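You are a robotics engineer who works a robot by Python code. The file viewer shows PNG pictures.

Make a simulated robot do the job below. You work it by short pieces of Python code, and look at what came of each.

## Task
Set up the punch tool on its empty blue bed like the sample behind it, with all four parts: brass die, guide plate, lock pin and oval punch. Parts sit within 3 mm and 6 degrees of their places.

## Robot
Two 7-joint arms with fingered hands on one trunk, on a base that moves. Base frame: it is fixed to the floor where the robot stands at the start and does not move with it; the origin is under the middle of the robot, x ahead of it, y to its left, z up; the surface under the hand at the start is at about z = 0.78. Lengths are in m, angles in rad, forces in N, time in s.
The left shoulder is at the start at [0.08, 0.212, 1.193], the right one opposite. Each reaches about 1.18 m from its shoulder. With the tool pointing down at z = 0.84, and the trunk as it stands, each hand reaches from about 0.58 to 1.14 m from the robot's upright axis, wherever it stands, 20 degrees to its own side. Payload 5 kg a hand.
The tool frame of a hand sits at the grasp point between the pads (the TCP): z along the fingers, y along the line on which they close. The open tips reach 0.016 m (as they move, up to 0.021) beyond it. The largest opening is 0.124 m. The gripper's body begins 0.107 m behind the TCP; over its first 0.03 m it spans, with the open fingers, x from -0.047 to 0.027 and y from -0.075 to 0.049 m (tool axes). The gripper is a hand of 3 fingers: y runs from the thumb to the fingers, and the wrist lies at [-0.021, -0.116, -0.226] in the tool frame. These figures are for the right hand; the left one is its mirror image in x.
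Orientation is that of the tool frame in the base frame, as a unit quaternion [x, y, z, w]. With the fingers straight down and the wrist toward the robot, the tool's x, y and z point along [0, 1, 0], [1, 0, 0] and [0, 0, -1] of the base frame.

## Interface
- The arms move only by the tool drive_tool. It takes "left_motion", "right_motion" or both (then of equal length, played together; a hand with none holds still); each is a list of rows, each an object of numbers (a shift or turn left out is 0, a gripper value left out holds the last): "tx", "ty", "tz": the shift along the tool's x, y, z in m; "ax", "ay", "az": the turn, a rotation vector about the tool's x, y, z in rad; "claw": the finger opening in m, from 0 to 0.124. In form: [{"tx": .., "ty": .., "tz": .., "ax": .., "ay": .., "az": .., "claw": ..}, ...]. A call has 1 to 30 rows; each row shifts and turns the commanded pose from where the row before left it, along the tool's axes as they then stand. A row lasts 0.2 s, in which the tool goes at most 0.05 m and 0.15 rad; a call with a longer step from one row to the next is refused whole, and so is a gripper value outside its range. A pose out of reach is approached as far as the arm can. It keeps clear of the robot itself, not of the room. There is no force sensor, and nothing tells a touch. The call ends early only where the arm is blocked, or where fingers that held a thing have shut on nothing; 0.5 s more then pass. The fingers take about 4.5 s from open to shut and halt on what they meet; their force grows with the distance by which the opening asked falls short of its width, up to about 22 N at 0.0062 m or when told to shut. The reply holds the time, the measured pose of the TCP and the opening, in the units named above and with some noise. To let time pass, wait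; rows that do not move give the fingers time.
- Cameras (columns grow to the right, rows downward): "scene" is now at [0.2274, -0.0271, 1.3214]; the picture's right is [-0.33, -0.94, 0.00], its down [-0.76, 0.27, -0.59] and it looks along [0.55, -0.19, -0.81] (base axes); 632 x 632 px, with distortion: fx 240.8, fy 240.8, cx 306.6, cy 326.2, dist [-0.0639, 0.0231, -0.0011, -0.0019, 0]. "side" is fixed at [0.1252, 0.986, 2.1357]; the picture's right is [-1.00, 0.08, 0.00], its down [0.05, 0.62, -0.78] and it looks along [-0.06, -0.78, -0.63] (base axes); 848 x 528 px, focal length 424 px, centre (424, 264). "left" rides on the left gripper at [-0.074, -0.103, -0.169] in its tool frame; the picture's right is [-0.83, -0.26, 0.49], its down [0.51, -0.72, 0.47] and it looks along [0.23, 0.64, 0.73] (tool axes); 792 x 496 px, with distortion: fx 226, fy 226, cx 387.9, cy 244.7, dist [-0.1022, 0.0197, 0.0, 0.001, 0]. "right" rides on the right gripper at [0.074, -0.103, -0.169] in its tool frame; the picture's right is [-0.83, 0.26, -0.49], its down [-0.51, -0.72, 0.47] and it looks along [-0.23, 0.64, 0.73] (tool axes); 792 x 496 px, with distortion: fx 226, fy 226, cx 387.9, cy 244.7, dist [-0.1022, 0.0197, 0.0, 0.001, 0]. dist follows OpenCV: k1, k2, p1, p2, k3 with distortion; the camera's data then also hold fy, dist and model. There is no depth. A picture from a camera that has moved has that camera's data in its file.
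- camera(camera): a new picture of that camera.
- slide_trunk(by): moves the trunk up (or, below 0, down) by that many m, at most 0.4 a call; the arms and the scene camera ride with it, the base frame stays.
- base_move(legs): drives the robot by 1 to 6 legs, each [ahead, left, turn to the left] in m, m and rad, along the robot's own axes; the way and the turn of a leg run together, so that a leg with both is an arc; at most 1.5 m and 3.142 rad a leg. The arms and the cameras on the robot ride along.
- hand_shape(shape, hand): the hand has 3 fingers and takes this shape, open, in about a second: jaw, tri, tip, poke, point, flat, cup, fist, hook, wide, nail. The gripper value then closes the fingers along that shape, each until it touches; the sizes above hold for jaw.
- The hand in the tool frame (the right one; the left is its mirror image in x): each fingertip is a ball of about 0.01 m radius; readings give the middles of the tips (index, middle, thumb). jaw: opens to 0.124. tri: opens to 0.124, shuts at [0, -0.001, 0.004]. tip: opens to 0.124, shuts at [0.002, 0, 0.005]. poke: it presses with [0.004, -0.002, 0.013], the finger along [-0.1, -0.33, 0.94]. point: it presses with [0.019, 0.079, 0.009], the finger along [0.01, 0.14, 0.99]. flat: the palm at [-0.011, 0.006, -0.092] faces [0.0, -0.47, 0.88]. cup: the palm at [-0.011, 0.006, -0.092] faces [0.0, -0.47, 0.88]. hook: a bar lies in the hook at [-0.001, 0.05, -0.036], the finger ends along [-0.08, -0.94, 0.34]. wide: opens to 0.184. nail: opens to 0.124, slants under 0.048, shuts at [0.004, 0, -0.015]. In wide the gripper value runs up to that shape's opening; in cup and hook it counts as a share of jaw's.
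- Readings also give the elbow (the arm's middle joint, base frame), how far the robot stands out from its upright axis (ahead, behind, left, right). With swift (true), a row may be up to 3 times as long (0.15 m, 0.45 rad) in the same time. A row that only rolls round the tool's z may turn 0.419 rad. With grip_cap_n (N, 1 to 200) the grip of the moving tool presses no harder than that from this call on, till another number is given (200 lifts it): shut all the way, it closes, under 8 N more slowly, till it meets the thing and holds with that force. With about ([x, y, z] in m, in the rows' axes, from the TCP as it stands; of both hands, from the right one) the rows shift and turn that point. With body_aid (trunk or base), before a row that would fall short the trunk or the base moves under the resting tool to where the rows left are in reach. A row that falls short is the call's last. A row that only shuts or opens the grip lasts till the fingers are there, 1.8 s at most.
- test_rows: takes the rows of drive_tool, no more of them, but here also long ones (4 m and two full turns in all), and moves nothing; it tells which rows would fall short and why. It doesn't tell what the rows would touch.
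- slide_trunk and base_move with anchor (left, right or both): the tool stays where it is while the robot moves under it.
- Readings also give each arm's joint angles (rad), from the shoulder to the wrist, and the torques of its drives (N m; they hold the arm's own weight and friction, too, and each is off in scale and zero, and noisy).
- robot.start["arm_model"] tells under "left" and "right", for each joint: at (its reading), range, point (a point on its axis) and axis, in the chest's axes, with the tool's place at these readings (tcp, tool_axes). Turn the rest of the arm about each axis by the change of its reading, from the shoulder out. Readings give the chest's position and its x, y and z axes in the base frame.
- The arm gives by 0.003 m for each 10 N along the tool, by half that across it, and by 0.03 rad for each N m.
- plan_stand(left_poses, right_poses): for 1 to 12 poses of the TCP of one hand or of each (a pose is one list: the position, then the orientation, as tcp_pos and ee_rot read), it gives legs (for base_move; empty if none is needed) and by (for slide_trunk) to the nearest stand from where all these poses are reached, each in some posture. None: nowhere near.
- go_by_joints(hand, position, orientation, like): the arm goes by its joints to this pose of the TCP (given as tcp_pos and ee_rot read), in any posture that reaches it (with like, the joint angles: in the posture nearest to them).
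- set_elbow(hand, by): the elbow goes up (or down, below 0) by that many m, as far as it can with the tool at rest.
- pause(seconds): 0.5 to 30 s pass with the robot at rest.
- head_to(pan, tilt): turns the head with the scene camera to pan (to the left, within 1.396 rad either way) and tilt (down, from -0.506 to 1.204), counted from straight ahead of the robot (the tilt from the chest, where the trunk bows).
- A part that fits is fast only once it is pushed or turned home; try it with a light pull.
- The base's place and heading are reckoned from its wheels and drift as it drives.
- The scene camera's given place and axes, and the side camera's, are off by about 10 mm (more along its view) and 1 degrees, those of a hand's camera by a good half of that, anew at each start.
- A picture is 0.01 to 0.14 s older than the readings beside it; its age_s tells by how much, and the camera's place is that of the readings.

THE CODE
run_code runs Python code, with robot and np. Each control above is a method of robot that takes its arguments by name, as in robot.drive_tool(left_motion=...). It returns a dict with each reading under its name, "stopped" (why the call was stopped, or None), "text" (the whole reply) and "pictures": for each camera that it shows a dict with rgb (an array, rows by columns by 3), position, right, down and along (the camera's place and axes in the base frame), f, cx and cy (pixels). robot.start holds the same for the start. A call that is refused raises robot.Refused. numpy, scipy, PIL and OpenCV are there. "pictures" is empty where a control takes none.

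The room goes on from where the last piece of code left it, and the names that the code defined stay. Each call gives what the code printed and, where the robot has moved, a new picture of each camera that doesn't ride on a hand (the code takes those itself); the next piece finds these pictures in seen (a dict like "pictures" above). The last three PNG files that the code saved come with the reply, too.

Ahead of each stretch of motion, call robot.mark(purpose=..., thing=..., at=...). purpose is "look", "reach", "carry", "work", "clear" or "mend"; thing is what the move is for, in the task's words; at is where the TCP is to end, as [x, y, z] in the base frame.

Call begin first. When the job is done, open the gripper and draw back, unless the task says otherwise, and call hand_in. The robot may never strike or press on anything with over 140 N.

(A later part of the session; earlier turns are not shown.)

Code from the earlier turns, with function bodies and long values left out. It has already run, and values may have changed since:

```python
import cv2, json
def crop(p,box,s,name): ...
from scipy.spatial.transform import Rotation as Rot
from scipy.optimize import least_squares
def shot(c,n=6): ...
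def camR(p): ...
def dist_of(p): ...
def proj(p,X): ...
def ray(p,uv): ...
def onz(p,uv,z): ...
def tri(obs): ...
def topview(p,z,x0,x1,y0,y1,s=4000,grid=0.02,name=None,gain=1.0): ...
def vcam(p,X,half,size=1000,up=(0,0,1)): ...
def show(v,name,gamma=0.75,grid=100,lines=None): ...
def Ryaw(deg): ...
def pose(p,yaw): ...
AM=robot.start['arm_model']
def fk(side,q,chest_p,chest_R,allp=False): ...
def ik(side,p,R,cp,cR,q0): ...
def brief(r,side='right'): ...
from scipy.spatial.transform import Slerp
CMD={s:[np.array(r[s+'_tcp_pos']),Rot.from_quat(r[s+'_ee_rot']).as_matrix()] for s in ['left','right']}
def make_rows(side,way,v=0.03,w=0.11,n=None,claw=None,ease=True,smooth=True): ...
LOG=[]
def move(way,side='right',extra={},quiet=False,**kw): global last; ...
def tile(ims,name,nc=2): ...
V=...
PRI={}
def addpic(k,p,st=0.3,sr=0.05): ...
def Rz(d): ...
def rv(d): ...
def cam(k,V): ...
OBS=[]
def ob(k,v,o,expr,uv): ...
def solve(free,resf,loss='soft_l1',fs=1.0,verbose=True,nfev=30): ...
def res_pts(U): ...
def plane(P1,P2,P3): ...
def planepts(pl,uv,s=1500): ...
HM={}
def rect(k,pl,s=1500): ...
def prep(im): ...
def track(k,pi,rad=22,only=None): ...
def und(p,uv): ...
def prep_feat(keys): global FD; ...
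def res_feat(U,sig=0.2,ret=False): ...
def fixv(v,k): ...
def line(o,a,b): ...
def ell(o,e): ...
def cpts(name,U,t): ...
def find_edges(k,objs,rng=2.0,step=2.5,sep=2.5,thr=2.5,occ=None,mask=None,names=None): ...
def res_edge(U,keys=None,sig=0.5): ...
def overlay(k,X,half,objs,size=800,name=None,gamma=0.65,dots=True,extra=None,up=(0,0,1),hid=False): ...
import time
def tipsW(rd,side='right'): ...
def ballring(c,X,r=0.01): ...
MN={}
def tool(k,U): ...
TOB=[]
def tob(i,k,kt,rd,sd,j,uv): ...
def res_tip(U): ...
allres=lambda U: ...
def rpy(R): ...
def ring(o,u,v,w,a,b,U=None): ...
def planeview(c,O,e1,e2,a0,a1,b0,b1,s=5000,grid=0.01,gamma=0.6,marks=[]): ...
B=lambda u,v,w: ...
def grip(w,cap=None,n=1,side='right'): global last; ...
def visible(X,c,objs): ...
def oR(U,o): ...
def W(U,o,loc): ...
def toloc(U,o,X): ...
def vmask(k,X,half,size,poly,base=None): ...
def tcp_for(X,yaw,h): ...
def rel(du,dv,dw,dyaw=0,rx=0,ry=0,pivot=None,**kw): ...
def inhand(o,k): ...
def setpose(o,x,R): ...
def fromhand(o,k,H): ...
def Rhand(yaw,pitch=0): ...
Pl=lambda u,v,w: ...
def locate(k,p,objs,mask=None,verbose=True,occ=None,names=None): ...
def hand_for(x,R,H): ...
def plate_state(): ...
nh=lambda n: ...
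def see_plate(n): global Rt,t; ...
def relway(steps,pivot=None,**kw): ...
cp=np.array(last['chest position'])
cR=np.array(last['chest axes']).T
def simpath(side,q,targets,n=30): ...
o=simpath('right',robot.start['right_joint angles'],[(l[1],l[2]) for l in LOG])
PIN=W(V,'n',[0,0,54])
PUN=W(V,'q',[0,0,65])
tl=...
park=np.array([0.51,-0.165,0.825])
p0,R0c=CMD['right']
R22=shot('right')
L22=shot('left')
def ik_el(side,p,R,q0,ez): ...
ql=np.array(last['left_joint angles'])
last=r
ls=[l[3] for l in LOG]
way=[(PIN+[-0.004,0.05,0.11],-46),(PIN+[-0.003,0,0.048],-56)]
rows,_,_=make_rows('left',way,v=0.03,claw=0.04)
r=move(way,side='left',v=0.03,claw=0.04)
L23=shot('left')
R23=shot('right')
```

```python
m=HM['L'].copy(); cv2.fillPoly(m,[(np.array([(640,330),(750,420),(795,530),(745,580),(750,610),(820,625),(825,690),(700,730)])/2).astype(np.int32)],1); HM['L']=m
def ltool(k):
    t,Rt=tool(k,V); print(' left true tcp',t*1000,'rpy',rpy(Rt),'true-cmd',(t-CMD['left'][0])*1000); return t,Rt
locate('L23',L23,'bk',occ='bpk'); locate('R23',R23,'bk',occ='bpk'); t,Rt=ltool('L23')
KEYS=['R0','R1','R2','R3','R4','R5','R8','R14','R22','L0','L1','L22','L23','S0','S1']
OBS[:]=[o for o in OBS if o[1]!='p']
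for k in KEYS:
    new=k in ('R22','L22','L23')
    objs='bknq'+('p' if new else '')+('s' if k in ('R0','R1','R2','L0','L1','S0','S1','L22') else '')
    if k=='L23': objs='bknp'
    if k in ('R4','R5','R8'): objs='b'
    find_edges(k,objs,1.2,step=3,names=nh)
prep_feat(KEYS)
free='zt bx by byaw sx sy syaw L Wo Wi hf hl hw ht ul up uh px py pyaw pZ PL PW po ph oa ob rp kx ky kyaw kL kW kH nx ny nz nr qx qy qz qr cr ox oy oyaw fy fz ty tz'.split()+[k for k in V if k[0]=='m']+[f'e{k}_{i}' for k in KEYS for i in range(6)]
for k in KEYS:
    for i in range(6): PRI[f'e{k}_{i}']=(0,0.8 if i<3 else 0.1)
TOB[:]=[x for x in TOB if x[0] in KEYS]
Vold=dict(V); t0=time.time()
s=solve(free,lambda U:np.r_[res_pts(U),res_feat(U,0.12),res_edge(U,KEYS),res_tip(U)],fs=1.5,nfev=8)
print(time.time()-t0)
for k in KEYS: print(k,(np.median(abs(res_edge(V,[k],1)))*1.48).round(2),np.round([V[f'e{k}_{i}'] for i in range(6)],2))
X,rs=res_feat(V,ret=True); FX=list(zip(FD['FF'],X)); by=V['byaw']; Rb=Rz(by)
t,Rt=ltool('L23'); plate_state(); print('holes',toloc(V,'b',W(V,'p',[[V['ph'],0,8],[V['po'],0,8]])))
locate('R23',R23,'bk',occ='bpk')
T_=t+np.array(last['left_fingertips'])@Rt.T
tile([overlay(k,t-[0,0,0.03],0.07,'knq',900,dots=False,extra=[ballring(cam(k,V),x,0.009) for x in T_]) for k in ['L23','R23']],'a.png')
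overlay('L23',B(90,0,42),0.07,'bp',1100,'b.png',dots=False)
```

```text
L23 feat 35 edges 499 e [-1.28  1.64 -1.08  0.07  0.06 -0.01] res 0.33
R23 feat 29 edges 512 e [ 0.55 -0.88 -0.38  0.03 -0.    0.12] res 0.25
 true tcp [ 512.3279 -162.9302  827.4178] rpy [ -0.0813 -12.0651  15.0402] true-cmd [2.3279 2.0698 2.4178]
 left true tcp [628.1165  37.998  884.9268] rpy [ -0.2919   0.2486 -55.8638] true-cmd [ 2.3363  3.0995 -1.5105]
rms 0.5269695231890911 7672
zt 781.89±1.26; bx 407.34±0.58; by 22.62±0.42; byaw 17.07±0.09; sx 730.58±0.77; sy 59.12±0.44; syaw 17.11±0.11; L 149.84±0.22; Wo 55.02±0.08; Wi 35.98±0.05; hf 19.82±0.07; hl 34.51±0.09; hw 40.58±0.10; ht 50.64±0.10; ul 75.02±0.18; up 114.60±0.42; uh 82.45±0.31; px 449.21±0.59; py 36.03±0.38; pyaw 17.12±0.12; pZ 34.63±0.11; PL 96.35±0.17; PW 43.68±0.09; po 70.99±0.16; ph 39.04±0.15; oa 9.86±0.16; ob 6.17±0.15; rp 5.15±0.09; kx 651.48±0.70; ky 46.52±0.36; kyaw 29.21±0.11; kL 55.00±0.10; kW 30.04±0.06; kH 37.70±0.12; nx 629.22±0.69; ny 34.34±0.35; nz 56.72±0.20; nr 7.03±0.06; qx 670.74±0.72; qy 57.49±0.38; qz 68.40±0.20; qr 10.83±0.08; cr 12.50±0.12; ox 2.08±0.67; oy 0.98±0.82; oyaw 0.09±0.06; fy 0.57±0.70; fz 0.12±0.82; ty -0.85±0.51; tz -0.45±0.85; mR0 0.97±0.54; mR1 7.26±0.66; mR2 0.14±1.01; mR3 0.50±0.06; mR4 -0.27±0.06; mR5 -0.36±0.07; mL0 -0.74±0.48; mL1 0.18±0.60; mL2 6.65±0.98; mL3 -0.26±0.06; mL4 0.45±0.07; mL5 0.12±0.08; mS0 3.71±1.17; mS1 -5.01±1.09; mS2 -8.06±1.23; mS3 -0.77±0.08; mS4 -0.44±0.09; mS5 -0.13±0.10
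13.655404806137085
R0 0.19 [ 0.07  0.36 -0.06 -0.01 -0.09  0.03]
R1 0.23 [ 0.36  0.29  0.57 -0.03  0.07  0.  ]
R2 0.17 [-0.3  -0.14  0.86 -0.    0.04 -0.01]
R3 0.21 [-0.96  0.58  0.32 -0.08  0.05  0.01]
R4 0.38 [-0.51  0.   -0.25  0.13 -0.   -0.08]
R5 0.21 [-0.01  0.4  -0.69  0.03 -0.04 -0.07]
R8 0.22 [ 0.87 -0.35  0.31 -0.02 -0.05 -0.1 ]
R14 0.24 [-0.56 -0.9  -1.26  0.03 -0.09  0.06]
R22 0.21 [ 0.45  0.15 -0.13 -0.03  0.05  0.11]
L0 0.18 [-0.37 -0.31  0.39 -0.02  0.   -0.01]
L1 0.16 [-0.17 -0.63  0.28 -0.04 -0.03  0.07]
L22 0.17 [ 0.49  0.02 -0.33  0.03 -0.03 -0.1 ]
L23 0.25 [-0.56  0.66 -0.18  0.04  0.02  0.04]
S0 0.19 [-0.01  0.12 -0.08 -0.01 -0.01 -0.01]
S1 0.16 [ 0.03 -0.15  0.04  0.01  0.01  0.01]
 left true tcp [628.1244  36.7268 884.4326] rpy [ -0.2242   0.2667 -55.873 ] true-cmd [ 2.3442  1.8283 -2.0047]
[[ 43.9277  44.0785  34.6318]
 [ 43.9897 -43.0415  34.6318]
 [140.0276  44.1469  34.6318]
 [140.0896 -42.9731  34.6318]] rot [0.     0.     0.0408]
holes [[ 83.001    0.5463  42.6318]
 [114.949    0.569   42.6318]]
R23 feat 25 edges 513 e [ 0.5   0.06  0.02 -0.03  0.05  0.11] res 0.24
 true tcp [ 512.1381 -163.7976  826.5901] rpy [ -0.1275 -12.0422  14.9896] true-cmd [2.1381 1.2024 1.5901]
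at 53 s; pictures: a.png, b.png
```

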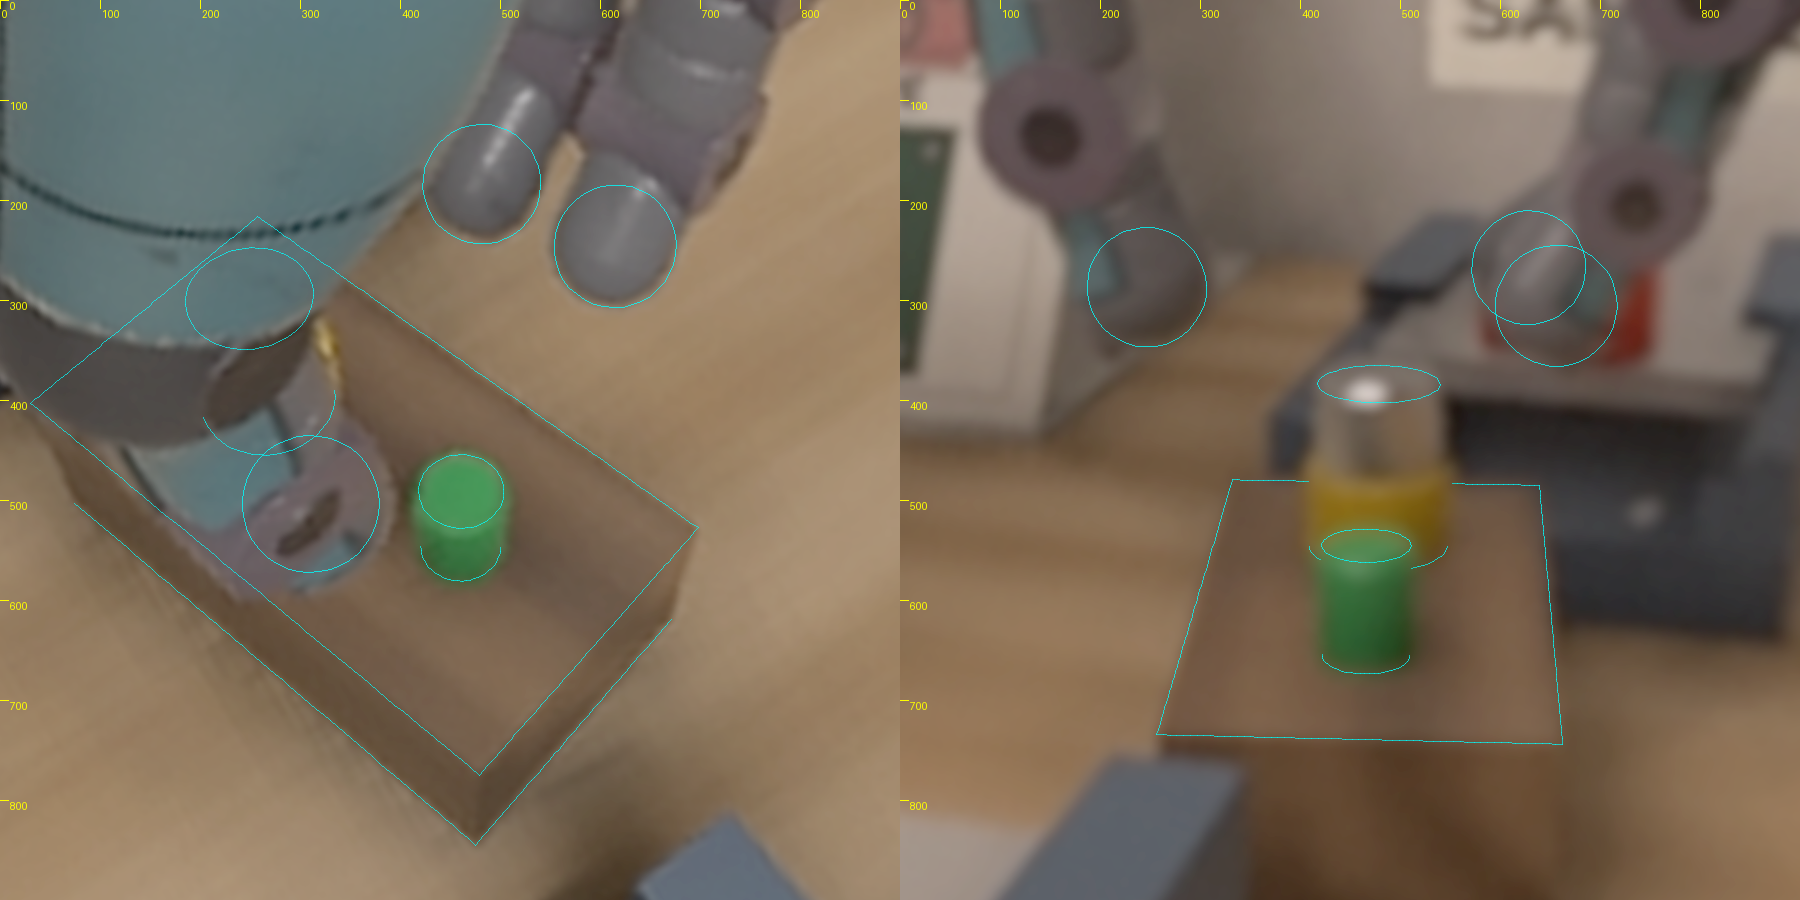

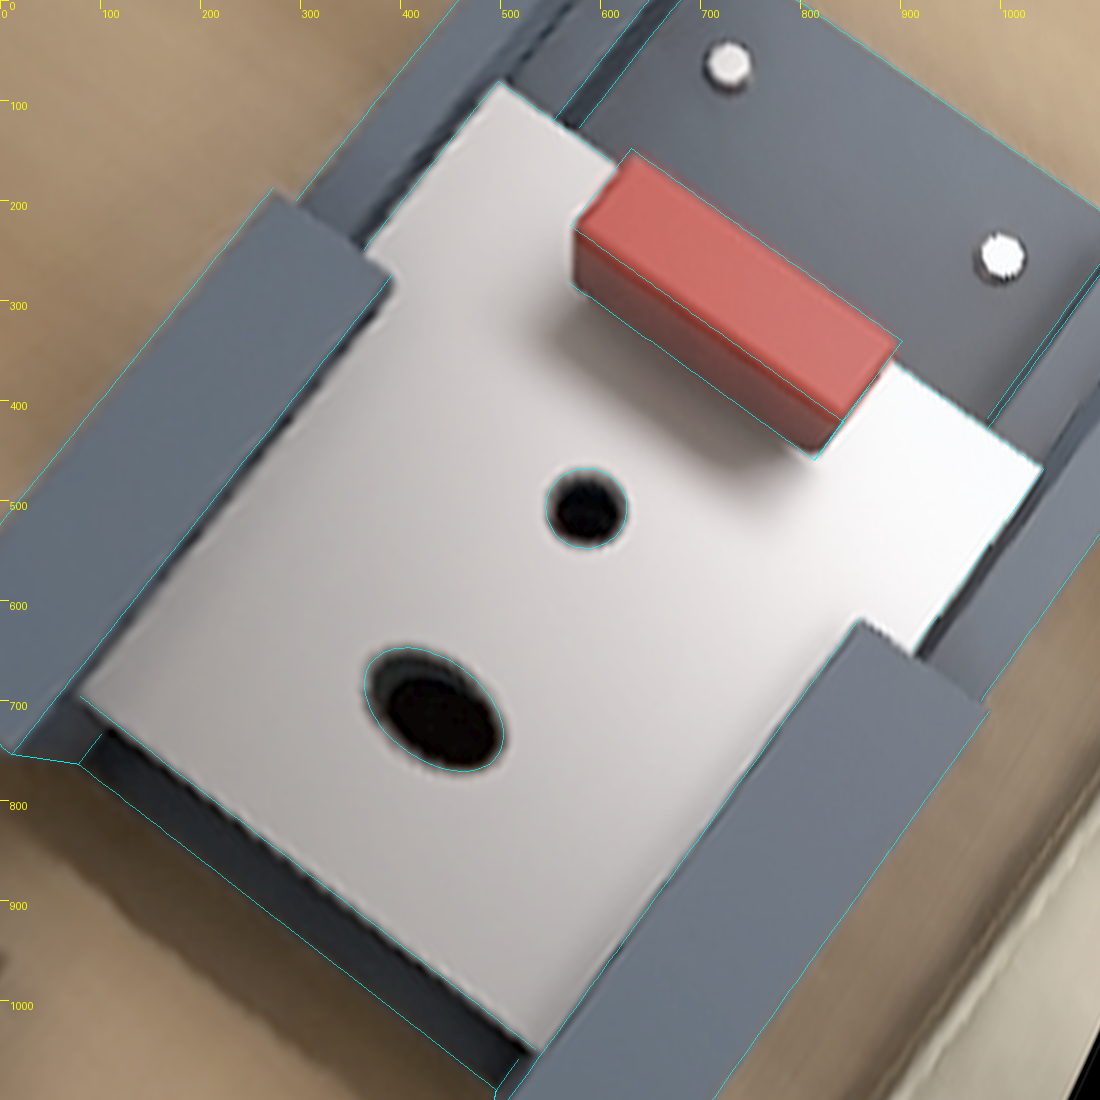

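```python
OFL=np.array([2.3,1.6,-1.7])/1000
yawn=-56; hn=np.array([0.0037,0.0025,0.0045])
tg=tcp_for(W(V,'n',[0,0,50.2]),yawn,hn)
r=move([(tg+[0,0,0.025]-OFL,yawn),(tg-OFL,yawn)],side='left',v=0.014,claw=0.028)
L24=shot('left'); R24=shot('right')
locate('L24',L24,'bp'); locate('R24',R24,'bp'); t,Rt=ltool('L24')
print(Rt.T@(W(V,'n',[0,0,50.2])-t))
T_=t+np.array(last['left_fingertips'])@Rt.T
tile([overlay(k,t,0.045,'kn',900,dots=False,extra=[ballring(cam(k,V),x,0.009) for x in T_]) for k in ['L24','R24']],'a.png')
```

```text
stopped None t 54.1
left pos [0.6228, 0.0326, 0.8375] rpy [ -0.15   0.29 -55.81] w 0.0264
 tips [[-0.0082, 0.0231, 0.0057], [0.0159, 0.0241, 0.0039], [0.0006, -0.025, 0.0042]]
 q [1.485, 0.358, -0.857, 1.443, 1.044, -1.255, -0.213]
 tau [47.15, 0.85, 14.72, 10.01, 0.6, 1.12, 0.26]
 elbow [0.2467, 0.4153, 0.9462] chest [-0.1559, 0.0584, 1.204] base [-0.2161, 0.0596, 0.003]
 rows 5 meas-cmd mm [ 0.3 -0.1 -0.8] deg [0.15 0.29 0.19]
L24 feat 39 edges 864 e [-0.75  0.04  0.53 -0.03 -0.06 -0.06] res 0.4
R24 feat 24 edges 620 e [ 0.33  0.02 -0.15 -0.03  0.05  0.1 ] res 0.24
 true tcp [ 511.9584 -163.7475  826.7281] rpy [ -0.1336 -12.0418  14.9944] true-cmd [1.9584 1.2525 1.7281]
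 left true tcp [624.2424  34.0043 838.163 ] rpy [ -0.1771   0.204  -55.8061] true-cmd [ 1.7905  1.2585 -0.1243]
[0.0043 0.0025 0.0061]
at 54 s; pictures: scene, side, a.png
```

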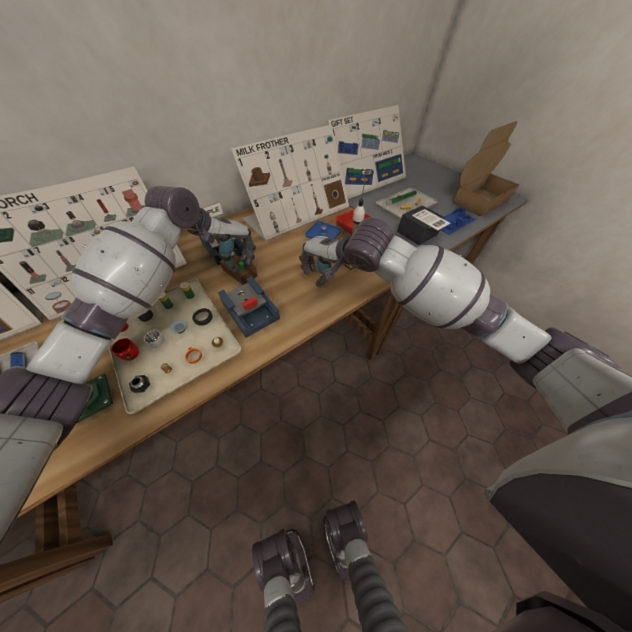

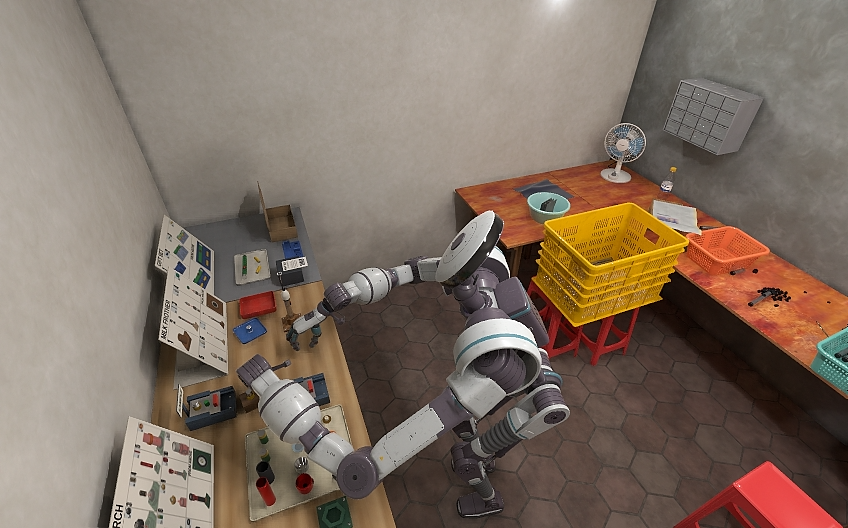

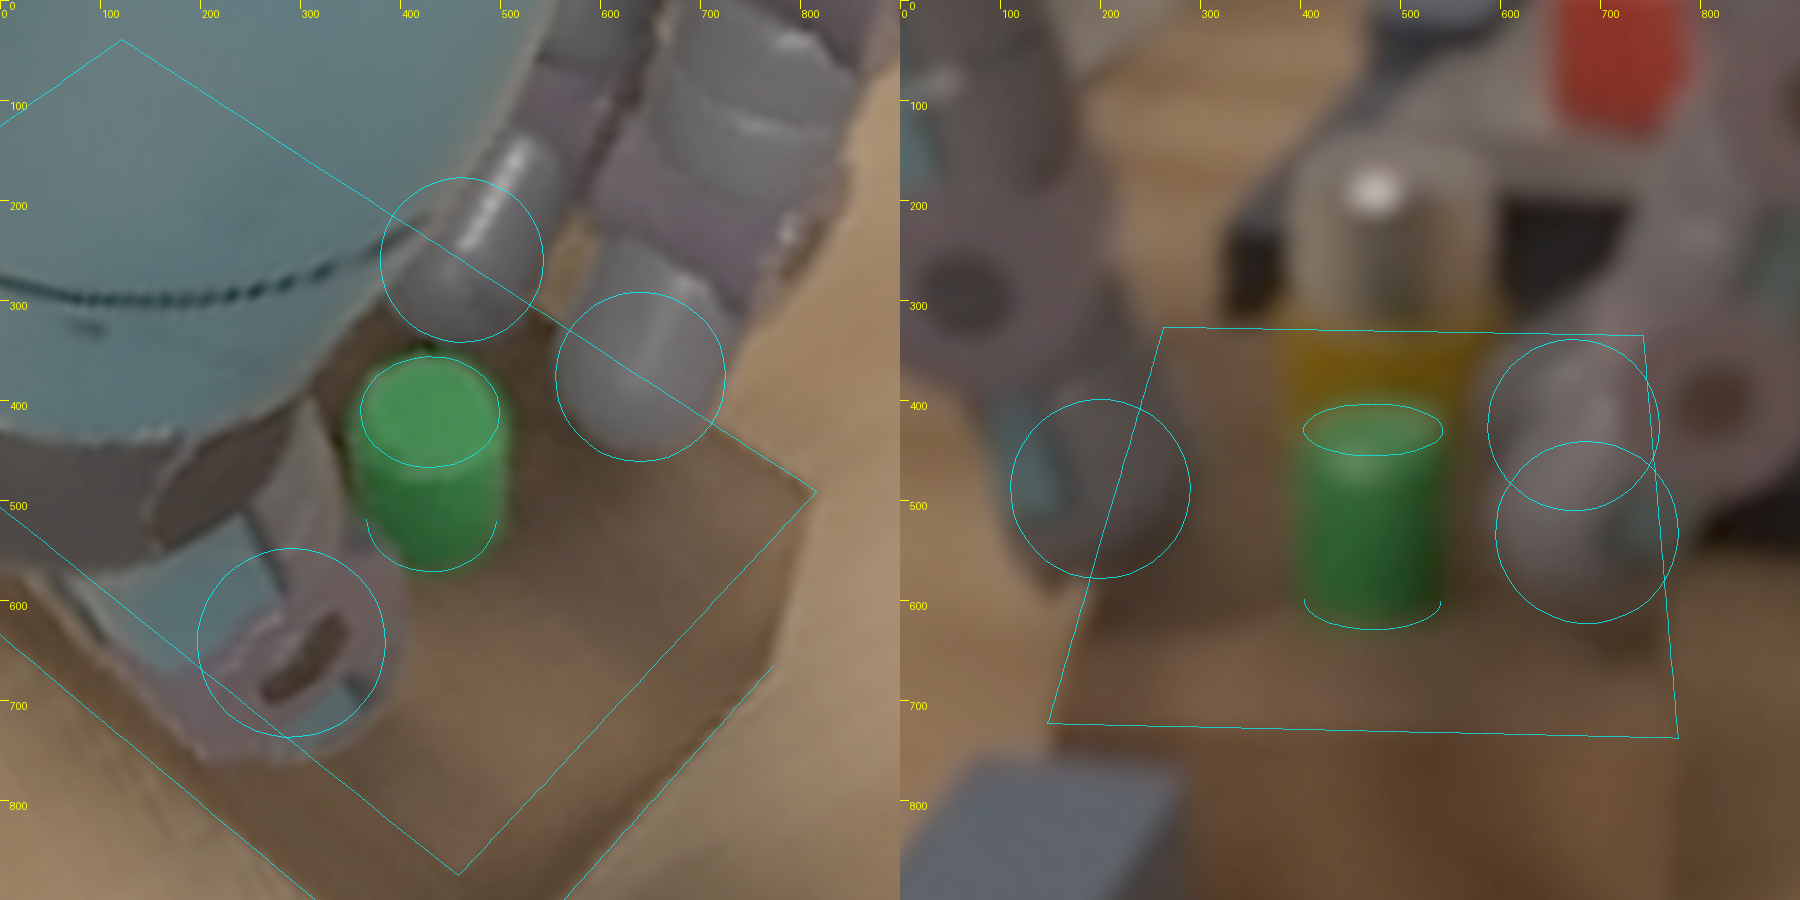

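```python
p0,R0c=CMD['left']
r=move([(p0+R0c@[0.0005,0,0.0024],R0c)],side='left',n=1,claw=0.0,extra=dict(grip_cap_n=10),quiet=True)
r=grip(0.0,10,1,'left')
L25=shot('left'); R25=shot('right')
locate('L25',L25,'bp'); locate('R25',R25,'bp'); t,Rt=ltool('L25')
T_=t+np.array(last['left_fingertips'])@Rt.T
tile([overlay(k,t,0.045,'kn',900,dots=False) for k in ['L25','R25']],'a.png')
```

```text
rows 1 meas-cmd mm [-0.2 -0.2  0.4] deg [0.15 0.29 0.19]
stopped None t 55.5
left pos [0.6228, 0.0331, 0.8358] rpy [ -0.22   0.07 -55.92] w 0.0049
 tips [[-0.0091, 0.0062, 0.0034], [0.0158, 0.0136, 0.0052], [-0.0008, -0.0134, 0.003]]
 q [1.484, 0.358, -0.857, 1.44, 1.044, -1.251, -0.216]
 tau [48.63, 1.87, 14.83, 9.39, 0.44, 0.95, 0.03]
 elbow [0.2482, 0.4104, 0.9453] chest [-0.156, 0.0583, 1.2039] base [-0.2162, 0.0596, 0.003]
L25 feat 32 edges 884 e [-2.09  0.12 -0.53 -0.03 -0.05 -0.05] res 0.42
R25 feat 25 edges 620 e [ 0.38 -0.02 -0.11 -0.03  0.05  0.11] res 0.25
 true tcp [ 511.8375 -163.8207  826.6607] rpy [ -0.1213 -12.05    14.9924] true-cmd [1.8375 1.1793 1.6607]
 left true tcp [624.3716  34.2137 835.2799] rpy [ -0.1896   0.1833 -55.8283] true-cmd [ 1.5052  1.1882 -0.6074]
at 56 s; pictures: scene, side, a.png
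```

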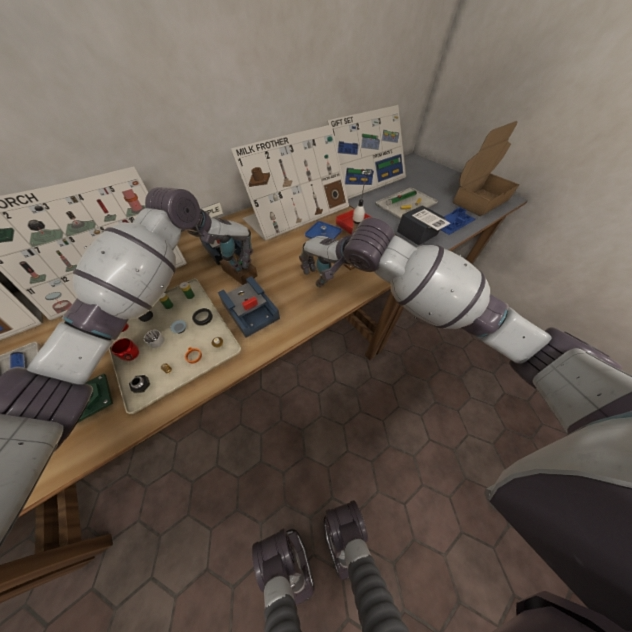

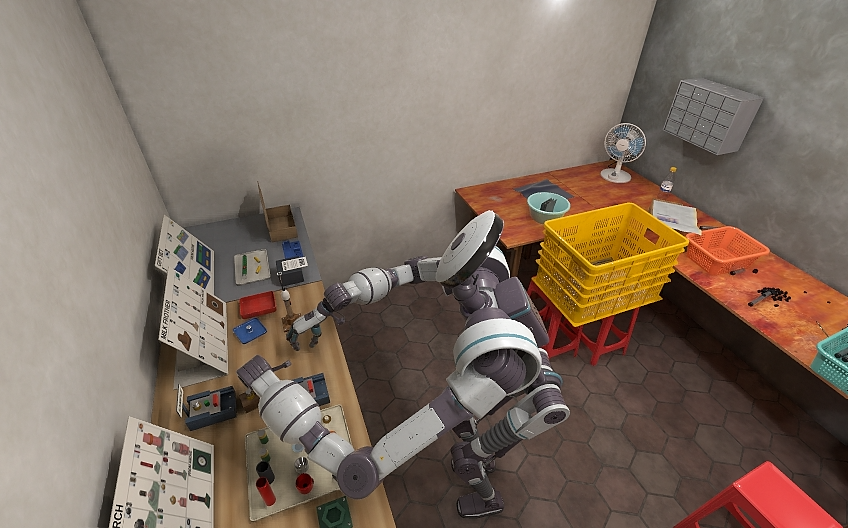

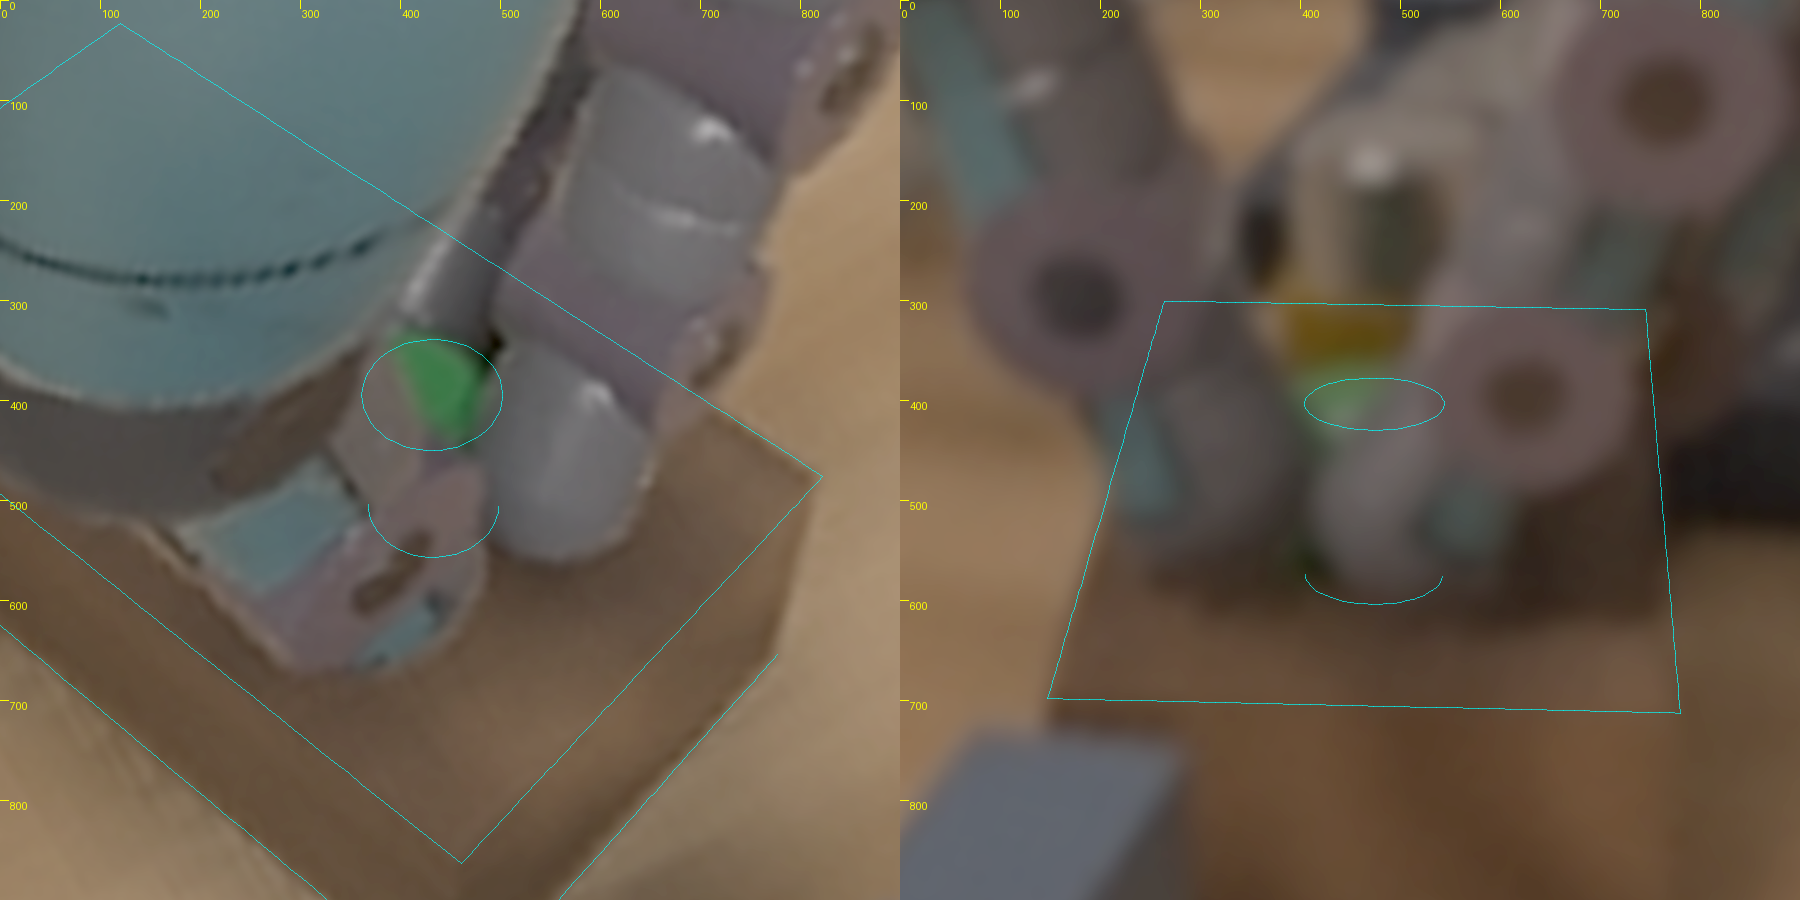

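```python
hn=Rt.T@(W(V,'n',[0,0,V['kH']])-t); print(hn)
HOLE=W(V,'p',[V['ph'],0,8.0])
robot.mark(purpose='carry',thing='lock pin',at=list(map(float,tcp_for(HOLE,yawn,hn))))
p0,R0c=CMD['left']
r=move([(p0+[0,0,0.048],R0c)],side='left',v=0.01)
L26=shot('left'); R26=shot('right')
locate('L26',L26,'bp'); locate('R26',R26,'bp'); t,Rt=ltool('L26')
ax_=[[t+Rt@hn,t+Rt@(hn+[0,0,0.032])]]
tile([overlay(k,t+Rt@[0,0,0.025],0.05,'k',900,dots=False,extra=ax_) for k in ['L26','R26']],'a.png')
```

```text
[0.0041 0.0027 0.0157]
stopped None t 57.5
left pos [0.6223, 0.0341, 0.8843] rpy [ -0.22   0.07 -55.81] w 0.0037
 tips [[-0.0081, 0.0064, 0.005], [0.0158, 0.0136, 0.0052], [-0.0015, -0.0139, 0.0028]]
 q [1.531, 0.358, -0.838, 1.466, 1.063, -1.314, -0.187]
 tau [48.45, 1.81, 14.97, 7.86, 0.64, 1.26, 0.07]
 elbow [0.259, 0.4158, 0.964] chest [-0.156, 0.0585, 1.2039] base [-0.2162, 0.0596, 0.003]
 rows 7 meas-cmd mm [-0.6  1.1  0.4] deg [-0.07  0.22  0.19]
L26 feat 35 edges 603 e [-0.94  1.56  1.02 -0.01  0.08 -0.05] res 0.3
R26 feat 26 edges 619 e [ 0.41  0.08 -0.1  -0.03  0.05  0.11] res 0.29
 true tcp [ 511.8276 -163.723   826.7234] rpy [ -0.1265 -12.0527  14.9933] true-cmd [1.8276 1.277  1.7234]
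 left true tcp [624.0911  34.5902 883.1216] rpy [ -0.1947   0.1733 -55.808 ] true-cmd [ 1.2247  1.5647 -0.7657]
at 57 s; pictures: scene, side, a.png
```

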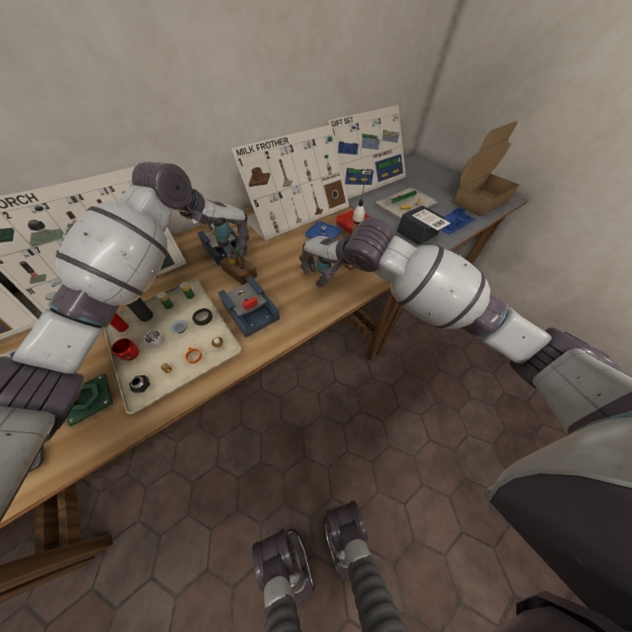

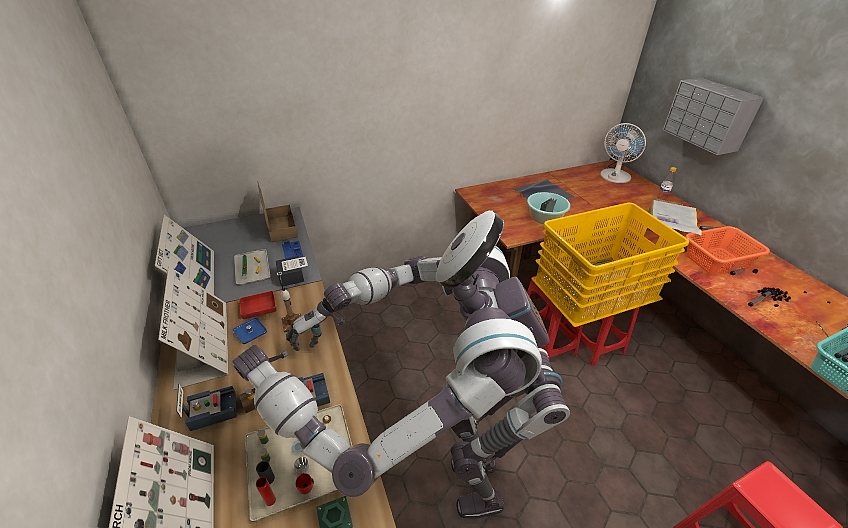

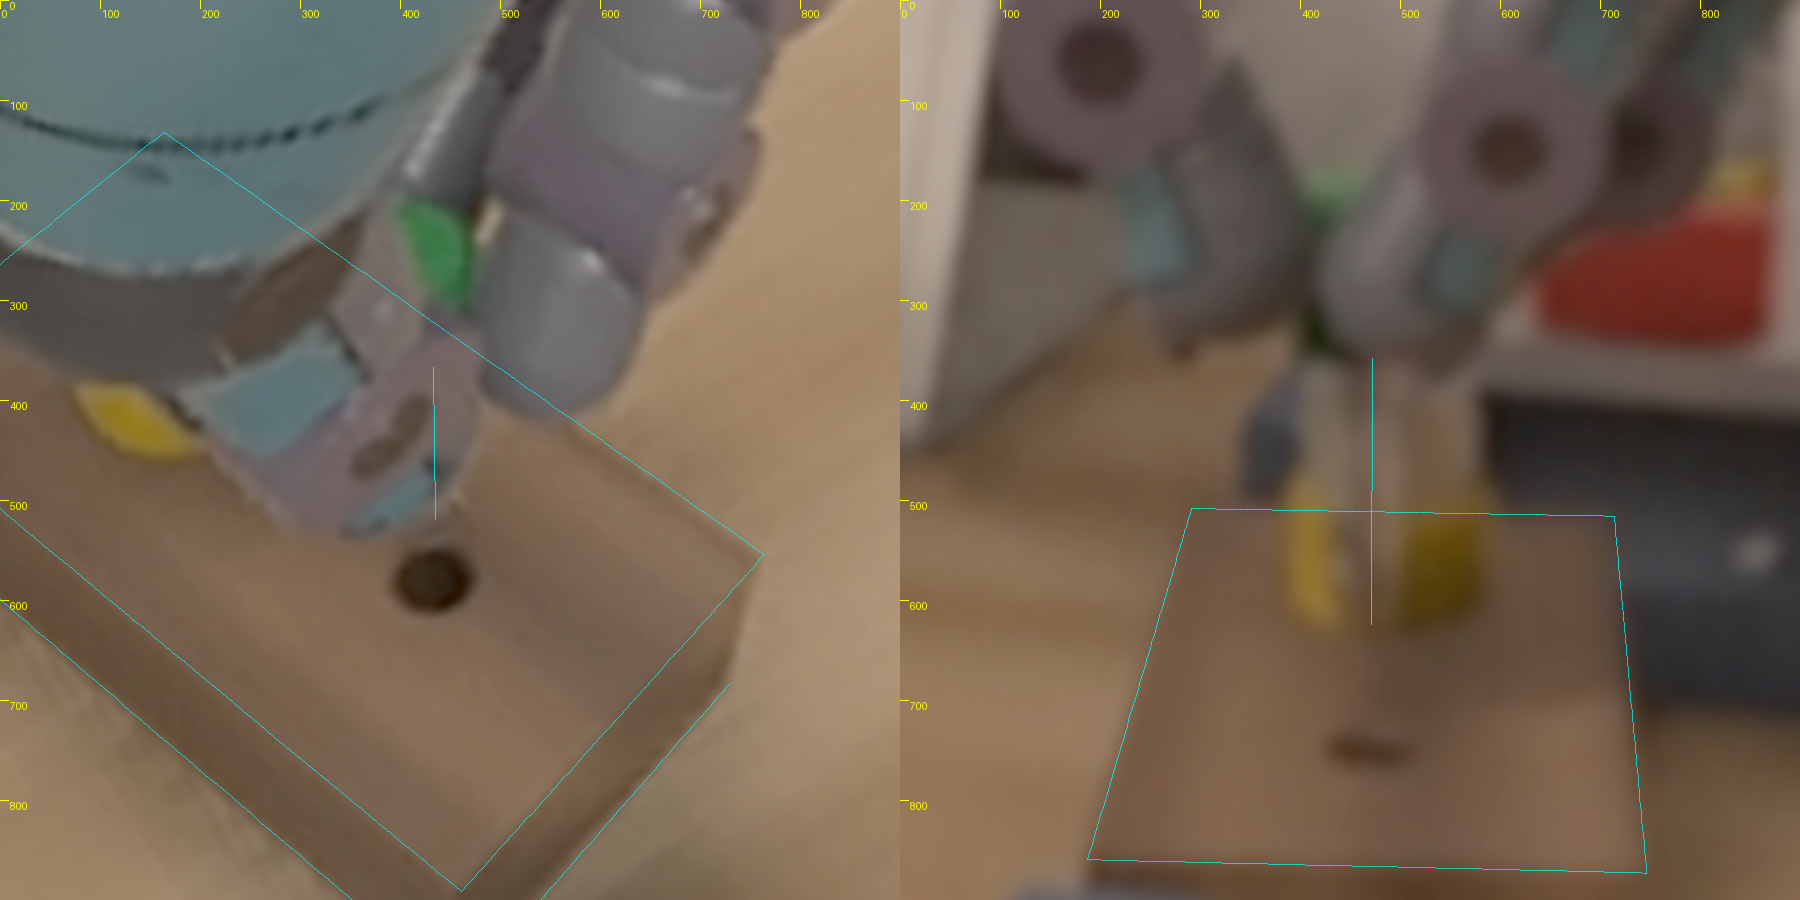

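```python
OFL=np.array([1.8,1.4,-0.5])/1000
hn=np.array([0.0048,0.0021,0.0157])
tg=tcp_for(HOLE+[0,0,0.033+0.009],yawn,hn)-OFL
p0,R0c=CMD['left']
S26=shot('scene',10)
r=move([(p0+0.25*(tg-p0)+[0,0,0.009],yawn),(p0+0.8*(tg-p0)+[0,0,0.009],yawn),(tg,yawn)],side='left',v=0.022)
L27=shot('left'); R27=shot('right',10); S27=shot('scene',12)
locate('L27',L27,'bp'); locate('R27',R27,'bp'); locate('S27',S27,'bk'); t,Rt=ltool('L27')
ax_=[[t+Rt@hn],[t+Rt@(hn+[0,0,0.033])]]
tile([overlay(k,t+Rt@[0,0,0.03],0.04,'p',800,dots=False,extra=ax_) for k in ['L27','R27','S27']],'a.png')
```

```text
stopped None t 59.7
left pos [0.4797, 0.0433, 0.8816] rpy [ -0.11   0.03 -55.81] w 0.0051
 tips [[-0.0085, 0.0046, 0.0043], [0.0158, 0.0136, 0.0052], [-0.0008, -0.0122, 0.0021]]
 q [1.384, 0.515, -0.836, 1.913, 1.007, -1.384, 0.058]
 tau [40.92, 2.4, 15.88, 7.08, 0.32, 1.13, -0.03]
 elbow [0.2026, 0.4839, 0.9302] chest [-0.156, 0.0585, 1.2041] base [-0.2161, 0.0596, 0.003]
 rows 9 meas-cmd mm [ 0.1 -1.9 -1.1] deg [-0.03  0.11  0.19]
L27 feat 39 edges 217 e [-0.72 -0.13  0.39  0.03 -0.05 -0.04] res 0.38
R27 feat 14 edges 613 e [ 0.35  0.07 -0.15 -0.02  0.05  0.12] res 0.25
 true tcp [ 511.8039 -163.7212  826.7471] rpy [ -0.1113 -12.0704  14.9885] true-cmd [1.8039 1.2788 1.7471]
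S27 feat 65 edges 73 e [ 0.07 -0.04  0.2   0.01  0.01 -0.  ] res 0.26
 left true tcp [480.3137  44.6083 881.8453] rpy [ -0.1177   0.0714 -55.7946] true-cmd [ 0.7417 -0.5652 -0.8739]
at 60 s; pictures: scene, side, a.png
```

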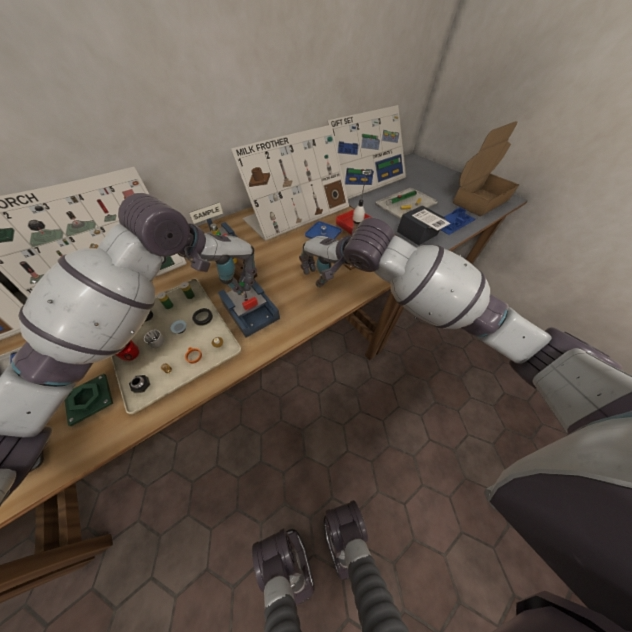

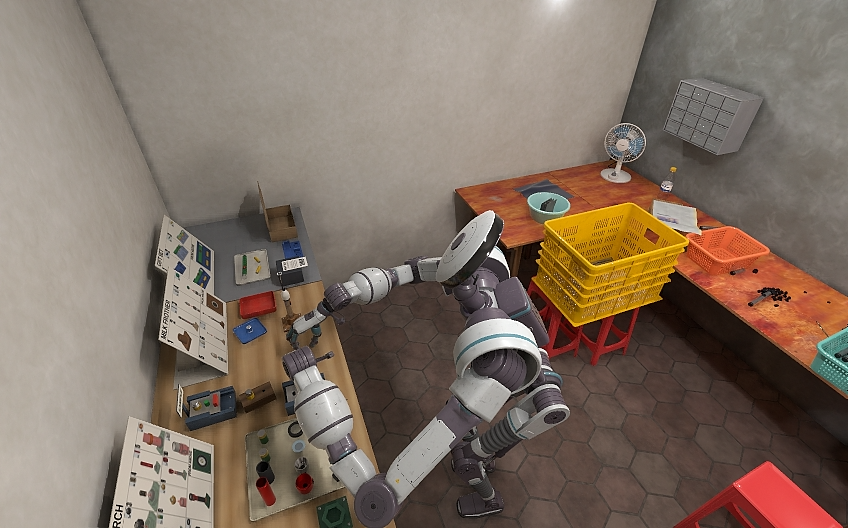

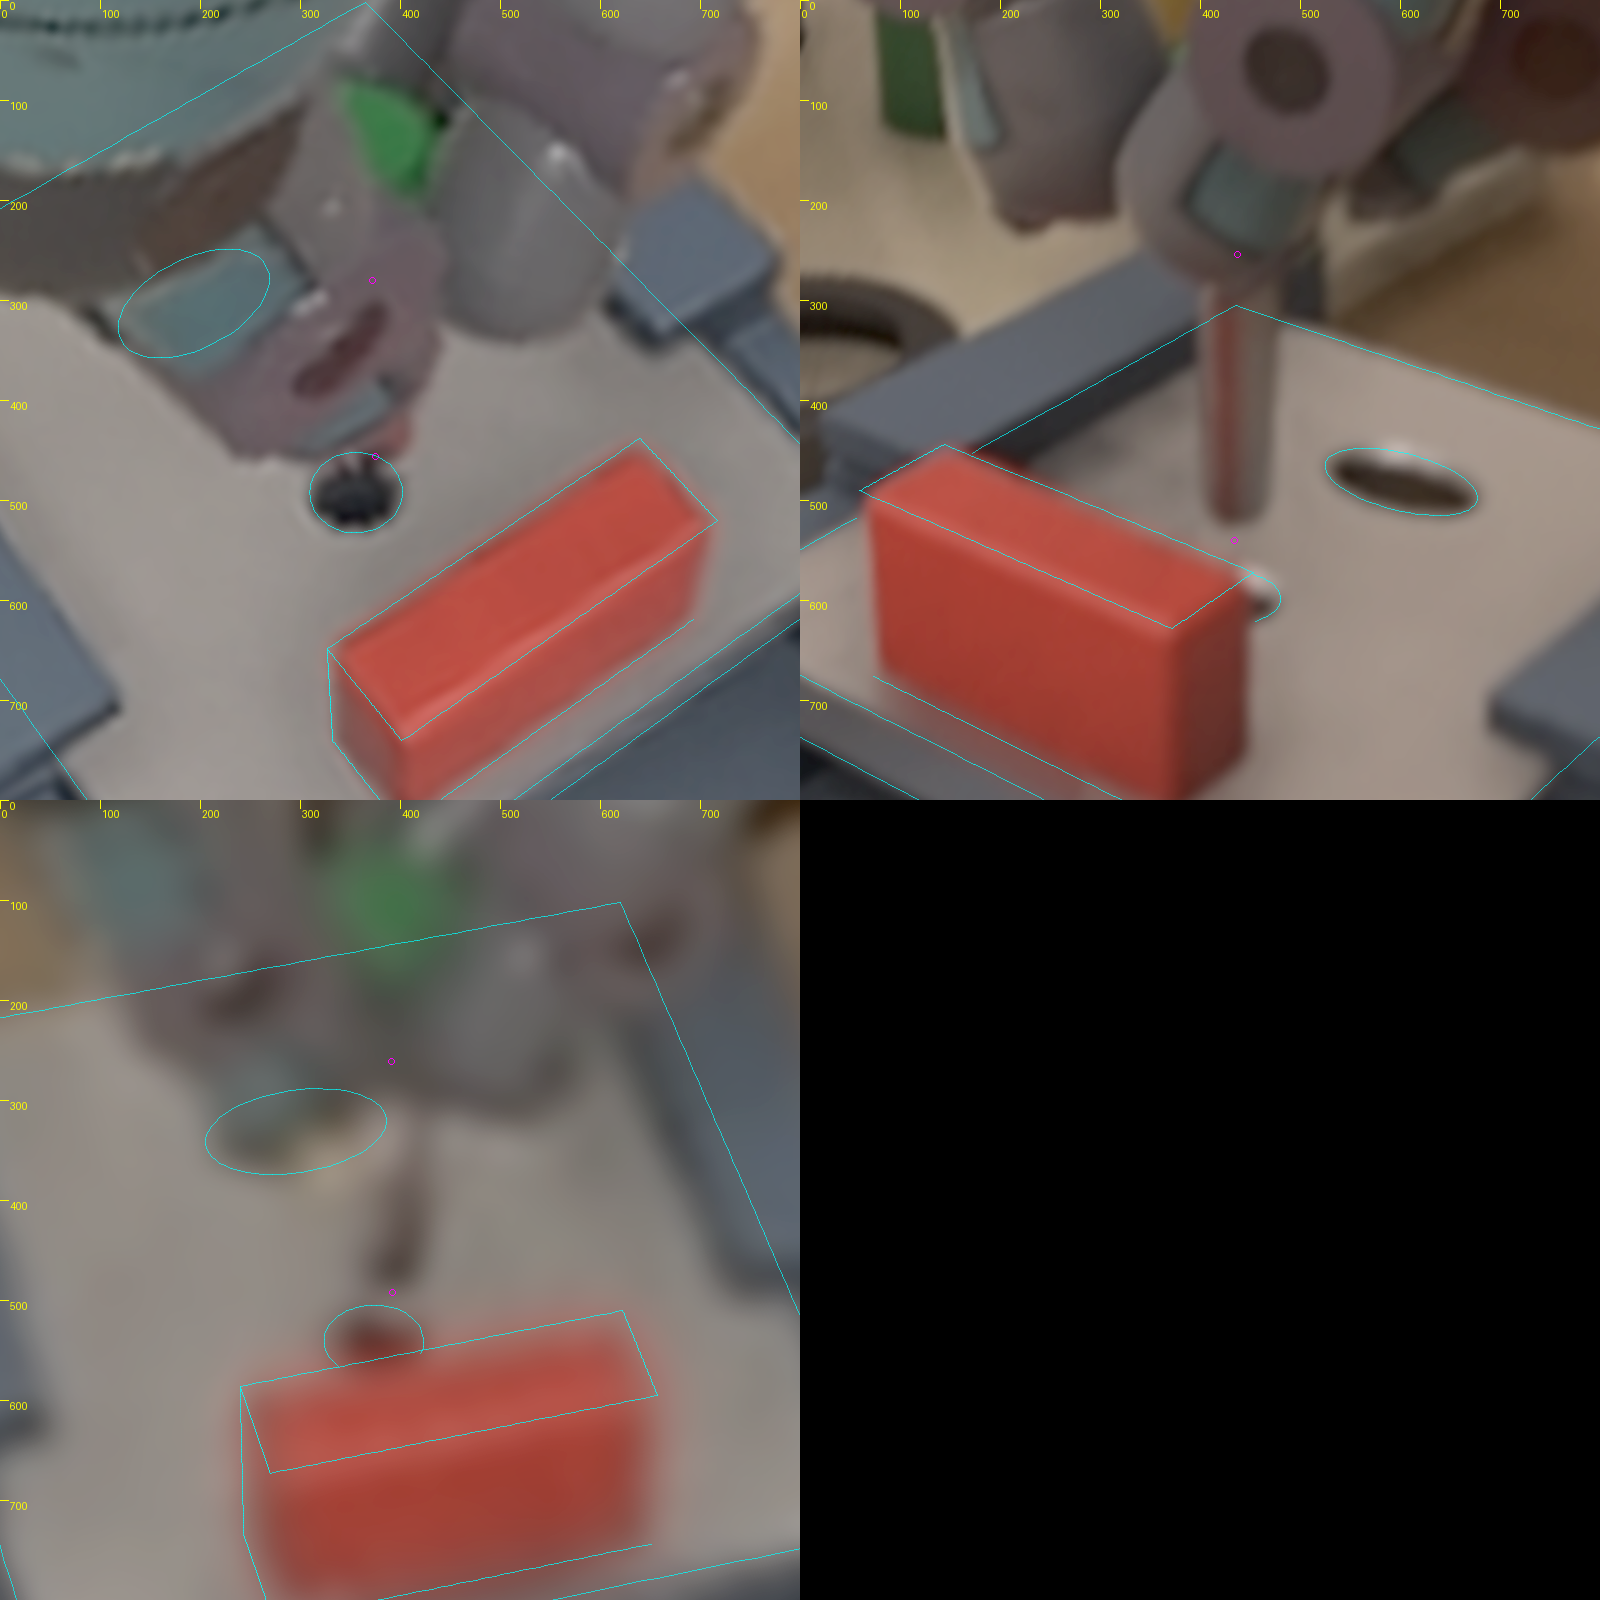

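```python
hn=np.array([0.0049,0.0022,0.0157]); htip=hn+[0,0,0.0303]
tip=t+Rt@htip; print(toloc(V,'b',tip),toloc(V,'b',HOLE))
d=HOLE+[0,0,0.0025]-tip
p0,R0c=CMD['left']
r=move([(p0+d+[0.0002,0.0003,0],R0c)],side='left',v=0.005)
L28=shot('left'); R28=shot('right',10)
locate('L28',L28,'bp'); locate('R28',R28,'bp'); t,Rt=ltool('L28')
tip=t+Rt@htip; print(toloc(V,'b',tip),toloc(V,'b',HOLE))
def cyl(k,a,b,r):
    c=cam(k,V); e=np.cross(a-c['position'],b-a); e/=np.linalg.norm(e); return [[a+e*r,b+e*r],[a-e*r,b-e*r]]
tile([overlay(k,t+Rt@[0,0,0.03],0.035,'p',800,dots=False,extra=cyl(k,t+Rt@hn,tip,0.004)) for k in ['L28','R28']],'a.png')
```

```text
[81.4322 -1.0421 53.9453] [83.001   0.5463 42.6318]
stopped None t 60.6
left pos [0.4802, 0.047, 0.8732] rpy [ -0.22   0.07 -55.81] w 0.0053
 tips [[-0.0085, 0.0046, 0.0043], [0.0156, 0.0126, 0.005], [-0.0006, -0.0125, 0.0027]]
 q [1.372, 0.52, -0.838, 1.908, 1.004, -1.372, 0.049]
 tau [40.06, 3.29, 15.23, 8.31, 0.14, 1.2, 0.09]
 elbow [0.1937, 0.4843, 0.9253] chest [-0.156, 0.0585, 1.2041] base [-0.2161, 0.0596, 0.003]
 rows 3 meas-cmd mm [-0.6 -0.5 -0.7] deg [-0.07  0.22  0.19]
L28 feat 42 edges 224 e [-0.14  0.2   0.9  -0.    0.02  0.08] res 0.38
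R28 feat 15 edges 606 e [ 0.39  0.16 -0.07 -0.01  0.05  0.12] res 0.36
 true tcp [ 511.9207 -163.6993  826.6461] rpy [ -0.1093 -12.0608  14.9941] true-cmd [1.9207 1.3007 1.6461]
 left true tcp [481.0607  47.1636 873.1463] rpy [ -0.2493   0.1386 -55.81  ] true-cmd [ 0.2555 -0.2889 -0.7594]
[82.7795  1.2002 45.2329] [83.001   0.5463 42.6318]
at 61 s; pictures: scene, side, a.png
```

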